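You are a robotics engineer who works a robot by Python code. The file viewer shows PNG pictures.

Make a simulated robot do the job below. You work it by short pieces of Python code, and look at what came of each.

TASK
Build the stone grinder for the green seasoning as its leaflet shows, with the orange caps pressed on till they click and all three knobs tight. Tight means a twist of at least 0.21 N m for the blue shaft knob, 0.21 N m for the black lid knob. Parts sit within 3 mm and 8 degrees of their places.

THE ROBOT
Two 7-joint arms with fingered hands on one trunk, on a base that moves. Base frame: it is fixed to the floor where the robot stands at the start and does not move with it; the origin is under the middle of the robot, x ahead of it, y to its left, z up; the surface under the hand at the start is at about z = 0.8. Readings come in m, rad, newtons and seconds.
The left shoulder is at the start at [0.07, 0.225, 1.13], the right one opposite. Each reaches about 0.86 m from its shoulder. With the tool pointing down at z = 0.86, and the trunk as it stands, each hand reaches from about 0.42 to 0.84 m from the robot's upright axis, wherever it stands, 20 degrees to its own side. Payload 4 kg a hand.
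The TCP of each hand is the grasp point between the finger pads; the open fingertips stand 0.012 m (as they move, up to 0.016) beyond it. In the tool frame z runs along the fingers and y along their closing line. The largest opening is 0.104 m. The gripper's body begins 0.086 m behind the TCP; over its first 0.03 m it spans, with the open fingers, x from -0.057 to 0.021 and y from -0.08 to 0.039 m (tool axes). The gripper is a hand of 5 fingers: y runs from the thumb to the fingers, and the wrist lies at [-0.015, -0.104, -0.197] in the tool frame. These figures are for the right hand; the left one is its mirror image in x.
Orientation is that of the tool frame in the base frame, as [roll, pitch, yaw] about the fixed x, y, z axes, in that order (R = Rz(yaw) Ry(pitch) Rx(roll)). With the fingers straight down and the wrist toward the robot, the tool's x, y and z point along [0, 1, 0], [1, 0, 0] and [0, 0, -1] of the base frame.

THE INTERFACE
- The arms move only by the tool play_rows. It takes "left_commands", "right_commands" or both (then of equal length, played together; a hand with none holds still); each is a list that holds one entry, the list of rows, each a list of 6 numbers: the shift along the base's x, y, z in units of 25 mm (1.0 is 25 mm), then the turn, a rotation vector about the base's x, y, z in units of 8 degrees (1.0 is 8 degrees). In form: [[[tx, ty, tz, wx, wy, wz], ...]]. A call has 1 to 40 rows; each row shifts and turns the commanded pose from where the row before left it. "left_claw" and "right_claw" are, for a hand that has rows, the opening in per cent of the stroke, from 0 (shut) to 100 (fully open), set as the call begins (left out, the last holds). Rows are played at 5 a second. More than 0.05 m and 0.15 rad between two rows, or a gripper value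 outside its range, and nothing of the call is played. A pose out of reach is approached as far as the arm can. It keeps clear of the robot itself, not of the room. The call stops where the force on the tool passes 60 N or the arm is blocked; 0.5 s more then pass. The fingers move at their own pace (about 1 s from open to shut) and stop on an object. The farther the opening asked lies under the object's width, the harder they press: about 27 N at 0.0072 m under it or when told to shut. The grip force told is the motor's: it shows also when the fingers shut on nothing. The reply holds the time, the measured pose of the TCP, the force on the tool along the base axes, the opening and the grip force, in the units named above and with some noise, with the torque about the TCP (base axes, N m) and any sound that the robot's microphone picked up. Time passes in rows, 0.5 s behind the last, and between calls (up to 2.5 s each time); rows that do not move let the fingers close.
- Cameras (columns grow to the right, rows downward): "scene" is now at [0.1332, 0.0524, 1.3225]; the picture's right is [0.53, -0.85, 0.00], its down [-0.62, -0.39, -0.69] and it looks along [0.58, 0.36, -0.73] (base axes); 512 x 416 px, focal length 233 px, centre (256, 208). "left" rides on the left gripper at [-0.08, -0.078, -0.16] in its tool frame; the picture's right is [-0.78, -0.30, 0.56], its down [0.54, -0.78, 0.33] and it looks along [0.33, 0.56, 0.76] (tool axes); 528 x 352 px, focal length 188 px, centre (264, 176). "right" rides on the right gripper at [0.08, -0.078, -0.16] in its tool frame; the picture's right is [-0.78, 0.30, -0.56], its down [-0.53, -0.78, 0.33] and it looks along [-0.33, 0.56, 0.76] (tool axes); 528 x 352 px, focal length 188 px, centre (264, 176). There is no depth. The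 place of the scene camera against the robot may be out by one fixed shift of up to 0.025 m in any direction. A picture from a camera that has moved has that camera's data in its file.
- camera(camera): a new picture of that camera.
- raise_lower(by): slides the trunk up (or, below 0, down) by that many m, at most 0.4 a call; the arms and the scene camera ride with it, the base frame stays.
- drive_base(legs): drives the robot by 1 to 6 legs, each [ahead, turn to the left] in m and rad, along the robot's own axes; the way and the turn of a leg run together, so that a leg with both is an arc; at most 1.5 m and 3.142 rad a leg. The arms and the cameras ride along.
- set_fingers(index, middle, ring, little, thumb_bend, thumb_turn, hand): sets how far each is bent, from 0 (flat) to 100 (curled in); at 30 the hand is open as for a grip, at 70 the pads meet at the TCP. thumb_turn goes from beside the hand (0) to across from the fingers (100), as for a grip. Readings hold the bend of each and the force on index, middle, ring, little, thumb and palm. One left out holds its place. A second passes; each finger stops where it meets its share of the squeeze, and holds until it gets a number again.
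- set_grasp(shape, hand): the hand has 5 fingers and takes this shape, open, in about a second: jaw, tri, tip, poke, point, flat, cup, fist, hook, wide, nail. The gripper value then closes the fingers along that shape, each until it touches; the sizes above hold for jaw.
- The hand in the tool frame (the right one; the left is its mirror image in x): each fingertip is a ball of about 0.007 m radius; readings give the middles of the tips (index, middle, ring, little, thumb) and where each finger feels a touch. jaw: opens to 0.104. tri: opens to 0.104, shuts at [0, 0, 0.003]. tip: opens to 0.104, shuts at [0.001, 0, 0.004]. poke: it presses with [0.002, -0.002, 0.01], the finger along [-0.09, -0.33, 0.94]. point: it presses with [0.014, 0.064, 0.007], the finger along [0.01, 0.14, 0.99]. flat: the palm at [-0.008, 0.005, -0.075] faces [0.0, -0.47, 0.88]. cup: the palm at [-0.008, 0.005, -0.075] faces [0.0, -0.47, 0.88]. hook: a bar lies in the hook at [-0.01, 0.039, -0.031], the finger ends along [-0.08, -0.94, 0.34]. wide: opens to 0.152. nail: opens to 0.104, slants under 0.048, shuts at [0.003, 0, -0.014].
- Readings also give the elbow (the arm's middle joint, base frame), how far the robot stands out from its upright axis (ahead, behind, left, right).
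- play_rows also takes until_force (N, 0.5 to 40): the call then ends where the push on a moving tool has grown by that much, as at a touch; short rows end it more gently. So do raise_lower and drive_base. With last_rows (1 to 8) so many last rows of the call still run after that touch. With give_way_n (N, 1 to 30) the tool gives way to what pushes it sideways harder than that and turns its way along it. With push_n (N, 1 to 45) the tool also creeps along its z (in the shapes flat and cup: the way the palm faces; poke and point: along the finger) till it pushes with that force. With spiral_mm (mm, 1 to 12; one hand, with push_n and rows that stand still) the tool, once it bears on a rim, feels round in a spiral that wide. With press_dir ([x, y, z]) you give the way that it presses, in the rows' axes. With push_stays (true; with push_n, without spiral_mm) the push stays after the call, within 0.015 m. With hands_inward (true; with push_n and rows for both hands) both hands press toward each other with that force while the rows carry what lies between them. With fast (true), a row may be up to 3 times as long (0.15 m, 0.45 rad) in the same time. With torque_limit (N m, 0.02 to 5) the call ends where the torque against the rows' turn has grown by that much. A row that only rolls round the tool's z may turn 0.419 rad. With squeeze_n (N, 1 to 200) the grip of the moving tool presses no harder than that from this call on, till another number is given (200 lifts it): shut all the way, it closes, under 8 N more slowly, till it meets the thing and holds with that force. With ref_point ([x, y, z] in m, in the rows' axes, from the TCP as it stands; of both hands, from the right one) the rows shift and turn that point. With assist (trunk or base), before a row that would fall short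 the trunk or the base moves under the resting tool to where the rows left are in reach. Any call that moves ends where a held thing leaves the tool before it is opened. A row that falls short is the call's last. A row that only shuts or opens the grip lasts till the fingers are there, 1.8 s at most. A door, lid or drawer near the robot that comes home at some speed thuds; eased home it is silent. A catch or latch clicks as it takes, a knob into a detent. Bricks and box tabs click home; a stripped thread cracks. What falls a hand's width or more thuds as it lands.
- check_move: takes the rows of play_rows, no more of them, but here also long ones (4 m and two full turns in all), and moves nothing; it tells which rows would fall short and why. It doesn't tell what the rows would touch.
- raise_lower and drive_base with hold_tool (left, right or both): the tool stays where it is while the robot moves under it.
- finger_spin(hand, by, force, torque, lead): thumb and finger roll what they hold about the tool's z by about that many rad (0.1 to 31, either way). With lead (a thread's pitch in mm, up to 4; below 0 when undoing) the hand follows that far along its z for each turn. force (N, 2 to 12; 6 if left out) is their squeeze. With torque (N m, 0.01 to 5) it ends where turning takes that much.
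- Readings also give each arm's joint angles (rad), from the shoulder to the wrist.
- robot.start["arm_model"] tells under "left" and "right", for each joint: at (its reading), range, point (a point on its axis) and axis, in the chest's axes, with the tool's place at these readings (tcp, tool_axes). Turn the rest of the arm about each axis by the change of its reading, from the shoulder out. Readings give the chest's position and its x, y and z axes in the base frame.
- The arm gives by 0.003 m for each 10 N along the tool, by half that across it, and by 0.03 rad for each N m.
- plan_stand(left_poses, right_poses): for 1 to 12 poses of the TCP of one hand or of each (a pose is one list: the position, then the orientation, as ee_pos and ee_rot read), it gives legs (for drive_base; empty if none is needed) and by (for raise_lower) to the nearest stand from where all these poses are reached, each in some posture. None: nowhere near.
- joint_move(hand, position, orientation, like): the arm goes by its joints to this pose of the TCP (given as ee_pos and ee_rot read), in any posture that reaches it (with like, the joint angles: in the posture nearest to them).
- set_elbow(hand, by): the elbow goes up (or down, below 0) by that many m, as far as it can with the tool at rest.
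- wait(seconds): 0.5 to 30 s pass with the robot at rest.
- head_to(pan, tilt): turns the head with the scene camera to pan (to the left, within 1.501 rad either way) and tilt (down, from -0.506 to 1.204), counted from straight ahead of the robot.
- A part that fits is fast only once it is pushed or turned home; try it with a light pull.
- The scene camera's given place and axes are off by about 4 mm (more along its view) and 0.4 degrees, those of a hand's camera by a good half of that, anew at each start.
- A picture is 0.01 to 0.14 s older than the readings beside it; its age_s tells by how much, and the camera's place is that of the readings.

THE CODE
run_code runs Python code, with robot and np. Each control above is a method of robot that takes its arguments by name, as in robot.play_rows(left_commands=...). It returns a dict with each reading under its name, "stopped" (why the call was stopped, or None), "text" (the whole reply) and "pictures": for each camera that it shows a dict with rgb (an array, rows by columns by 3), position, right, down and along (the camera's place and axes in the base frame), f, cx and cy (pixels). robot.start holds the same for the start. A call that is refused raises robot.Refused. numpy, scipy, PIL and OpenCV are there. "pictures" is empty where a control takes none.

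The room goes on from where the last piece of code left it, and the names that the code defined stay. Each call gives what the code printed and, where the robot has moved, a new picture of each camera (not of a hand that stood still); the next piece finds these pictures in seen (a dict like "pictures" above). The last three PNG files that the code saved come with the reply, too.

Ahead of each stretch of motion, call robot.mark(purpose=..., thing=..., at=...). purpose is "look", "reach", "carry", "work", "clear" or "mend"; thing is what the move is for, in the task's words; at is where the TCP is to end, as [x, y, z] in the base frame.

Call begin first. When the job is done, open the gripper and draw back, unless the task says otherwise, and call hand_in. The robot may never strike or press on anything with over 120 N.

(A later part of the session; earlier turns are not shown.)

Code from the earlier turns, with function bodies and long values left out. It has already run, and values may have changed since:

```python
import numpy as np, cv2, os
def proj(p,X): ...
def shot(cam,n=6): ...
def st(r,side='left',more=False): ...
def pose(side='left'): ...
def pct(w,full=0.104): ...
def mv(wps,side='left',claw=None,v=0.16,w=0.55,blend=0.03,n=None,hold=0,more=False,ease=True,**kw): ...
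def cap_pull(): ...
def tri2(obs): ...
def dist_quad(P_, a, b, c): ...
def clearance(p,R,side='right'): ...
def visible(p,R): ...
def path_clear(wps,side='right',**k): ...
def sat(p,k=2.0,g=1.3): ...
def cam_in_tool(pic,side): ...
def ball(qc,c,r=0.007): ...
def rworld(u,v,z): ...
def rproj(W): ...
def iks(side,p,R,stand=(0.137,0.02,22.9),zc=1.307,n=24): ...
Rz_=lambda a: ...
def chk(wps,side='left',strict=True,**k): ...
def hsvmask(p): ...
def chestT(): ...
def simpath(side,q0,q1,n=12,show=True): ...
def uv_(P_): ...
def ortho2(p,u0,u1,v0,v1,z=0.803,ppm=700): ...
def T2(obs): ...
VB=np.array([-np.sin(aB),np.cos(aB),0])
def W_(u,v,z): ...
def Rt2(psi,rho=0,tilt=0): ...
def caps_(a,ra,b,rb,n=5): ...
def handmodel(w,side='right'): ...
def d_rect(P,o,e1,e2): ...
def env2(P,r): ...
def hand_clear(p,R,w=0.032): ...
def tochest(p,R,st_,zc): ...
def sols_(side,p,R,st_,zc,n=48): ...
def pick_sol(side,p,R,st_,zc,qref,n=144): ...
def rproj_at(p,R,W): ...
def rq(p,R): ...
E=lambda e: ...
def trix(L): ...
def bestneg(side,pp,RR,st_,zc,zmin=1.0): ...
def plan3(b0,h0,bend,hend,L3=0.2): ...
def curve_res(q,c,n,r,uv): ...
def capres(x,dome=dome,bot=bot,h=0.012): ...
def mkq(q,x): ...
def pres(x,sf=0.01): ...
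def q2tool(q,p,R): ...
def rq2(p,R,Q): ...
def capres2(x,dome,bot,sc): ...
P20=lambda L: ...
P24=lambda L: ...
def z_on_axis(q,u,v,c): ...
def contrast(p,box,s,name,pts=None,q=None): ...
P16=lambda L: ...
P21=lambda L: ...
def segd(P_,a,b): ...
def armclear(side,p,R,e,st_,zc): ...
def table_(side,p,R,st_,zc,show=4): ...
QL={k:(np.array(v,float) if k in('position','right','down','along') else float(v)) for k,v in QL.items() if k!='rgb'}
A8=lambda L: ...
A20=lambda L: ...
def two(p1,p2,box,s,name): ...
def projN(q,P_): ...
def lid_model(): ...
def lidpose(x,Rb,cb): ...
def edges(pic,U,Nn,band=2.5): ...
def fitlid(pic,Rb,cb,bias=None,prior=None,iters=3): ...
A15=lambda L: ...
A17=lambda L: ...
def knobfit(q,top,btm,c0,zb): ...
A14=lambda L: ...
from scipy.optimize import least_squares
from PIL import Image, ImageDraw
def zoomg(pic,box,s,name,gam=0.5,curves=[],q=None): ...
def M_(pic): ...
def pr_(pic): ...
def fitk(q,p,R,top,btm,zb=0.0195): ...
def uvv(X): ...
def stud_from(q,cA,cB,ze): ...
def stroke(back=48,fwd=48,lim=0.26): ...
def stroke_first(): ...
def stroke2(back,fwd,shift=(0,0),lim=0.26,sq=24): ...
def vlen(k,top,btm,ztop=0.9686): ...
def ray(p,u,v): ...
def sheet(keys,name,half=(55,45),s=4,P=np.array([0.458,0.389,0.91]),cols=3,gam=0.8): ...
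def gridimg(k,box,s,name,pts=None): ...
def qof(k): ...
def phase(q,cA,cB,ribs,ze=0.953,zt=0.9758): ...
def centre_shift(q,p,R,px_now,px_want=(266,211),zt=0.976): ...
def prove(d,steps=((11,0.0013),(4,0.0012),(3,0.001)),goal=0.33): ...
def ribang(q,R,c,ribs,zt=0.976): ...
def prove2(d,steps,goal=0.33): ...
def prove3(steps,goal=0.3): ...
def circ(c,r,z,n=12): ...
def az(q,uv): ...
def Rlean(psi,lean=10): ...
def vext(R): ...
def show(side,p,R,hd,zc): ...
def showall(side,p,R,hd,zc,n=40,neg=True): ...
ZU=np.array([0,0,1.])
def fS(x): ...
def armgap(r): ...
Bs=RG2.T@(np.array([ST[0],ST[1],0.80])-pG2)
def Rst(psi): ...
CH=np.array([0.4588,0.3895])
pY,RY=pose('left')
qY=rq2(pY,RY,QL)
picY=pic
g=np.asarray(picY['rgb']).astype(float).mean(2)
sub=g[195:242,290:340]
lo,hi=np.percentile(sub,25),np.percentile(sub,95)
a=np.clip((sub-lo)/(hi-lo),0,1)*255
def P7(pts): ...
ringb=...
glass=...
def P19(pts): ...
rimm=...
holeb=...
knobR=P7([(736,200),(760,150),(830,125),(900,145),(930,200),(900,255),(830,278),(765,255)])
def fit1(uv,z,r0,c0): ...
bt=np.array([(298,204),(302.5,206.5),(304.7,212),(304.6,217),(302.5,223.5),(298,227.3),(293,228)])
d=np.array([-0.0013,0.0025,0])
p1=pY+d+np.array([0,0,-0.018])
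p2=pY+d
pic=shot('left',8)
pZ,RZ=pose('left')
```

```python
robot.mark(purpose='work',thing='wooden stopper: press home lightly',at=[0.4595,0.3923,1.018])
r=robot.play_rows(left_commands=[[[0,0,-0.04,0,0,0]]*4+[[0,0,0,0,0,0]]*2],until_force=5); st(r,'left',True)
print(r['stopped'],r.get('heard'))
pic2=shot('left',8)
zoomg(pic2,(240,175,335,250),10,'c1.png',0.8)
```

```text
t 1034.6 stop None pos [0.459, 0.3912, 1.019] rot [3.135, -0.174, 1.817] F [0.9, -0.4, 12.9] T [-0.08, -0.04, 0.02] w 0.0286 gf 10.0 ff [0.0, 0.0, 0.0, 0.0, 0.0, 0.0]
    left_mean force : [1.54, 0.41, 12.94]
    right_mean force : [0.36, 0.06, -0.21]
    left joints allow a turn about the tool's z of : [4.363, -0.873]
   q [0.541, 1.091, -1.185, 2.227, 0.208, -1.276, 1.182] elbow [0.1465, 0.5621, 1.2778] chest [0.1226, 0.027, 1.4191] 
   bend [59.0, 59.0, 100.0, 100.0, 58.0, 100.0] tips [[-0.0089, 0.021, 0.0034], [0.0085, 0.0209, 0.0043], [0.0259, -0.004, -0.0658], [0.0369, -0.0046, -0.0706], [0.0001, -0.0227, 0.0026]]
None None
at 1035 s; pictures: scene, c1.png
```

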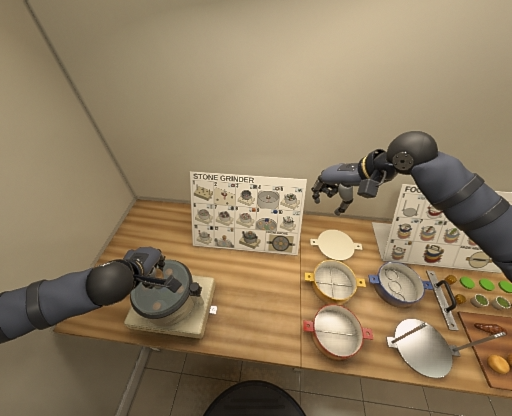

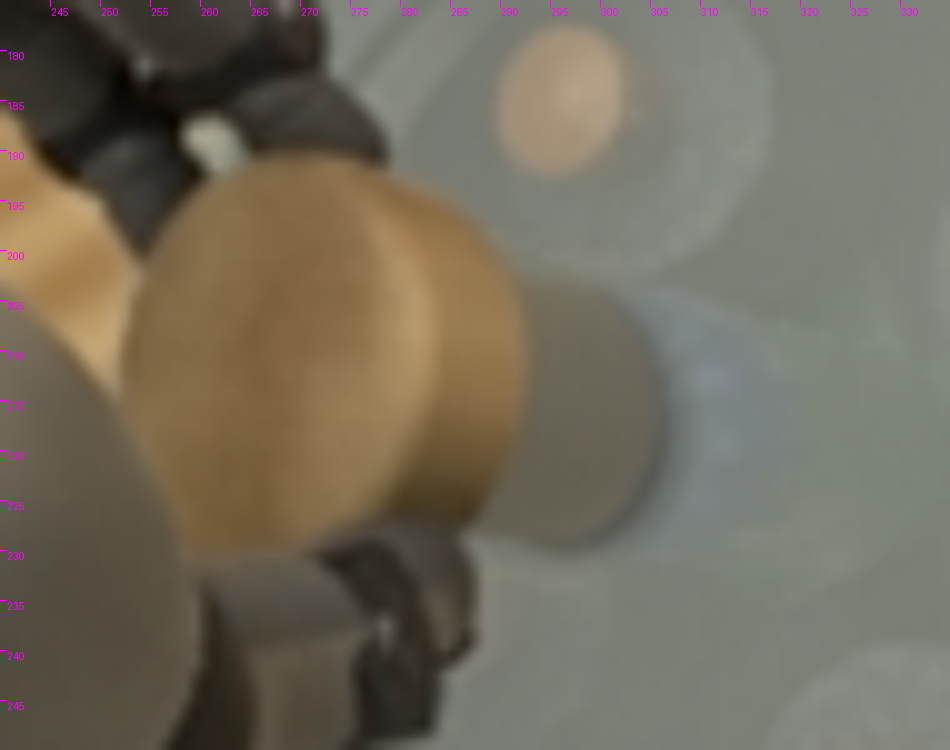

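```python
robot.mark(purpose='clear',thing='wooden stopper',at=[0.47,0.52,1.13])
r=robot.play_rows(left_commands=[[[0,0,0.07,0,0,0],[0,0,0.06,0,0,0],[0,0,0,0,0,0],[0,0,0,0,0,0]]],left_claw=pct(0.066)); st(r,'left',True)
tp=np.array(r['left_fingertips'])
if r['left_grip_width']>0.058 and np.linalg.norm(r['left_force'])<4:
    p_,R_=pose('left')
    w=[(p_+np.array([0,0,0.045]),R_),(np.array([0.47,0.52,1.13]),Rt2(10))]
    chk(w,'left',v=0.13,blend=0.02)
    r=mv(w,'left',claw=100,v=0.13,blend=0.02,more=True)
    pic=shot('left',12); pE2,RE2=pose('left'); qE2=rq2(pE2,RE2,QL)
    c=proj(qE2,np.array([0.458,0.389,0.97])); print(c)
    zoomg(pic,(max(0,int(c[0])-100),max(0,int(c[1])-95),min(528,int(c[0])+110),min(352,int(c[1])+95)),5,'c1.png',0.85)
    pr=shot('right',12); zoomg(pr,(0,0,160,135),7,'c2.png',0.8)
    ps=shot('scene',8); zoomg(ps,(110,240,230,345),9,'c3.png',0.9)
```

```text
t 1036.1 stop None pos [0.4573, 0.3913, 1.018] rot [3.141, -0.175, 1.815] F [0.0, -0.3, 0.7] T [-0.03, -0.02, -0.03] w 0.0662 gf 0.0 ff [0.0, 0.0, 0.1, 0.0, 0.1, 0.0]
    left_mean force : [-0.18, 0.02, 0.13]
    right_mean force : [-0.05, -0.09, 0.13]
    left joints allow a turn about the tool's z of : [4.363, -0.873]
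   q [0.539, 1.093, -1.187, 2.229, 0.209, -1.278, 1.18] elbow [0.1467, 0.561, 1.2789] chest [0.1234, 0.0278, 1.4186] 
   bend [44.0, 45.0, 95.0, 96.0, 45.0, 99.0] tips [[-0.0092, 0.0393, 0.0035], [0.0085, 0.0397, 0.0039], [0.0246, -0.0069, -0.0565], [0.036, -0.0079, -0.0623], [-0.0007, -0.0406, 0.0031]]
10 rows; every row is in reach
t 1038.5 stop None pos [0.4695, 0.5221, 1.1293] rot [3.142, -0.003, 1.746] F [-0.4, -0.1, -0.5] T [0.01, 0.02, 0.01] w 0.0981 gf 0.2 ff [0.1, 0.0, 0.1, 0.1, 0.1, 0.0]
    left joints allow a turn about the tool's z of : [3.491, -2.269]
   q [0.688, 1.525, -0.976, 2.087, 0.993, -0.792, 0.679] elbow [0.0704, 0.5884, 1.4033] chest [0.1235, 0.0282, 1.4186] 
   bend [33.0, 30.0, 95.0, 96.0, 33.0, 98.0] tips [[-0.0081, 0.0538, 0.0038], [0.0085, 0.0593, 0.0043], [0.0246, -0.0069, -0.0565], [0.036, -0.0079, -0.0623], [-0.0005, -0.0598, 0.0011]]
   err mm [-0.5  2.1 -0.7] deg [0.17 0.05 0.04]
[419.8686 210.7781]
at 1039 s; pictures: scene, left, c1.png, c2.png, c3.png
```

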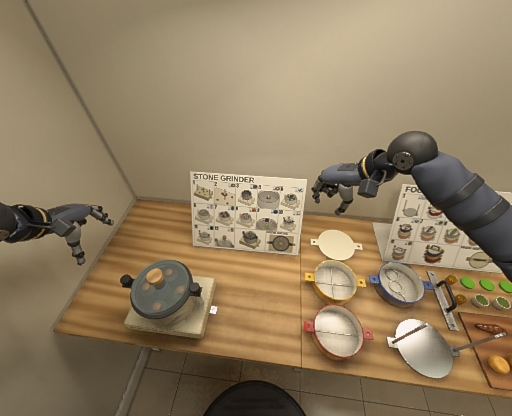

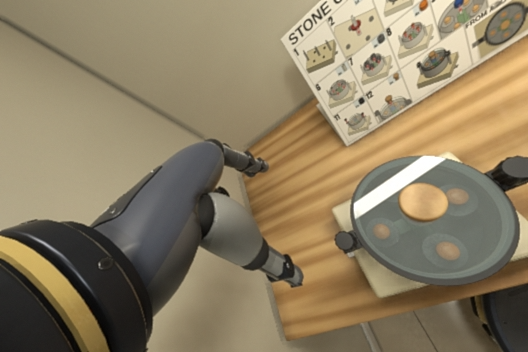

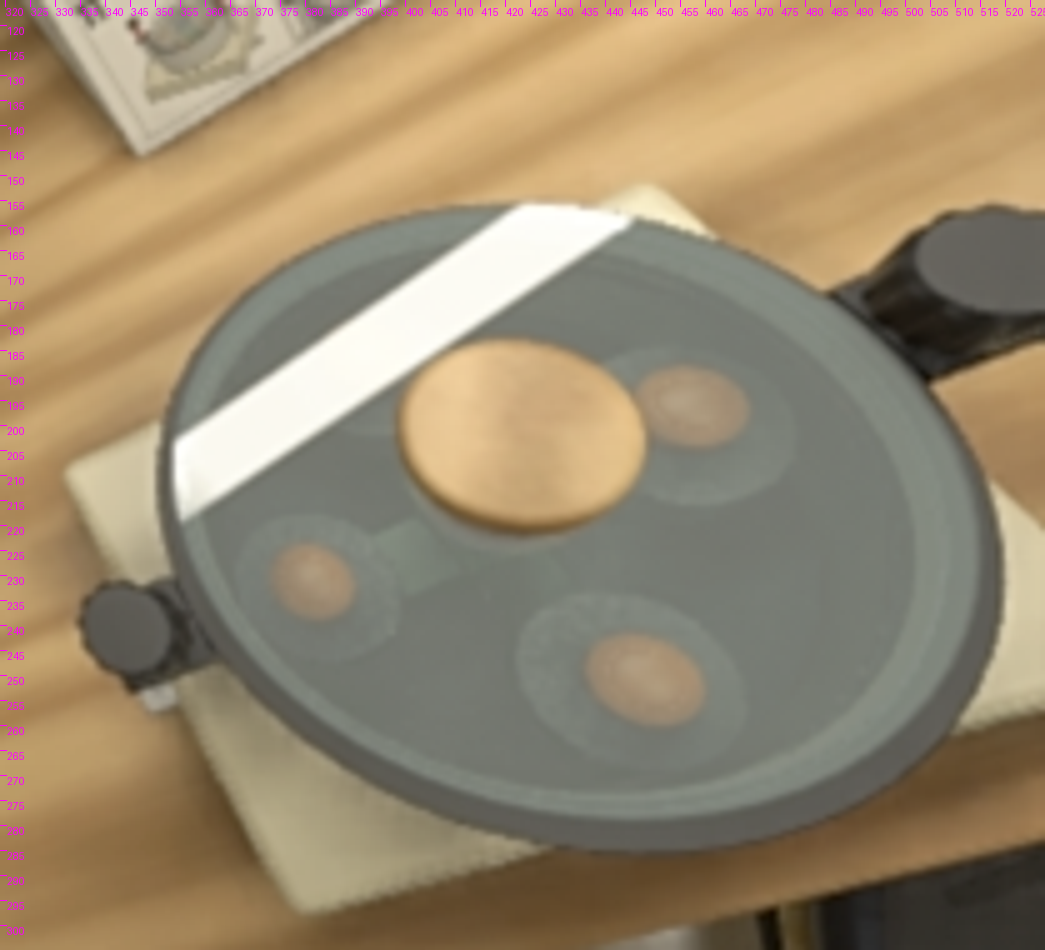

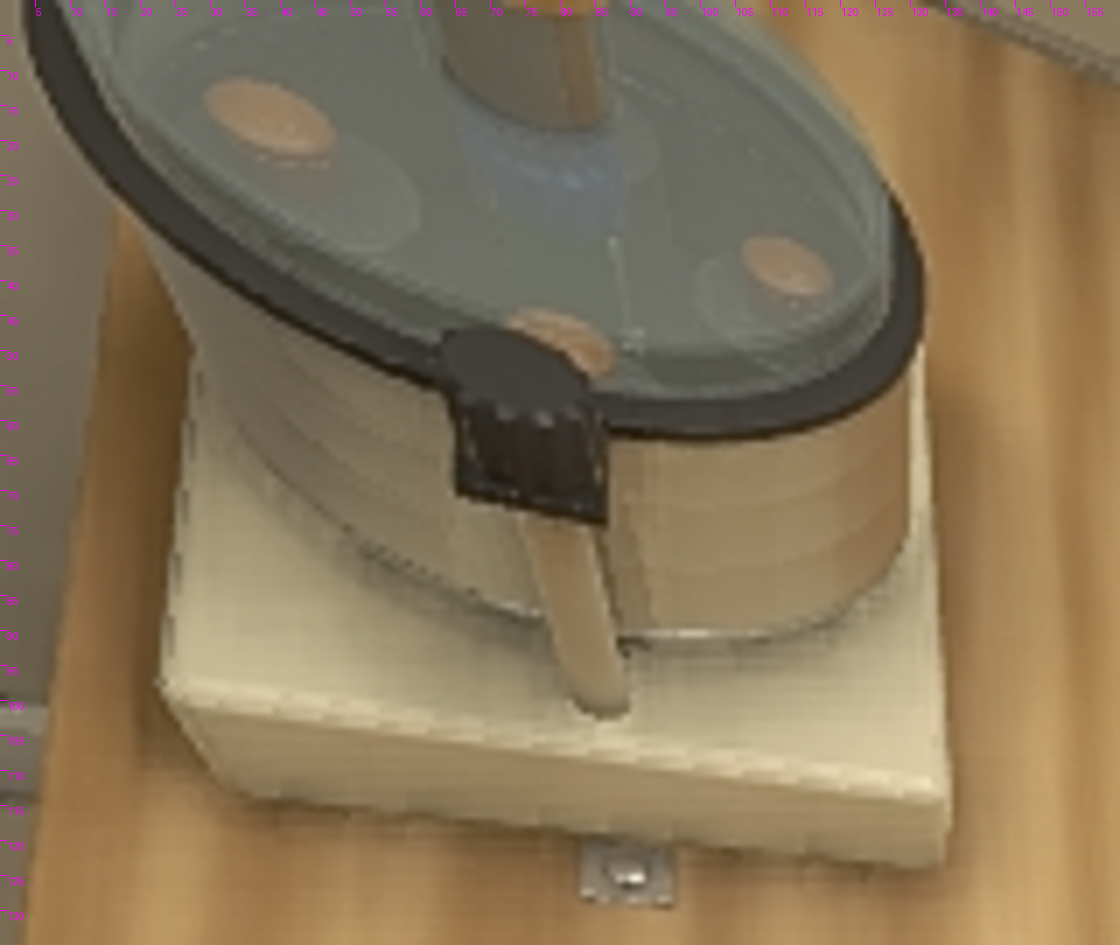

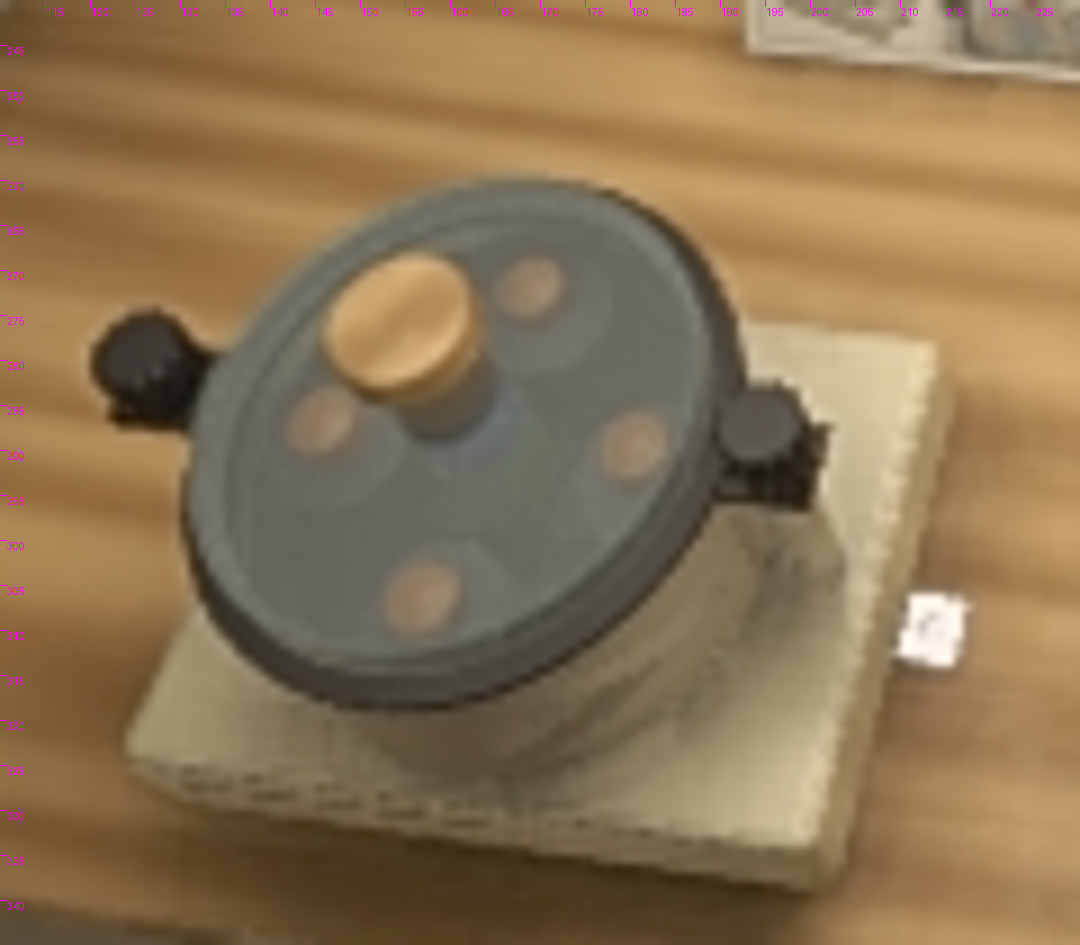

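Request:
hand_in()

```text
Handed in.
```

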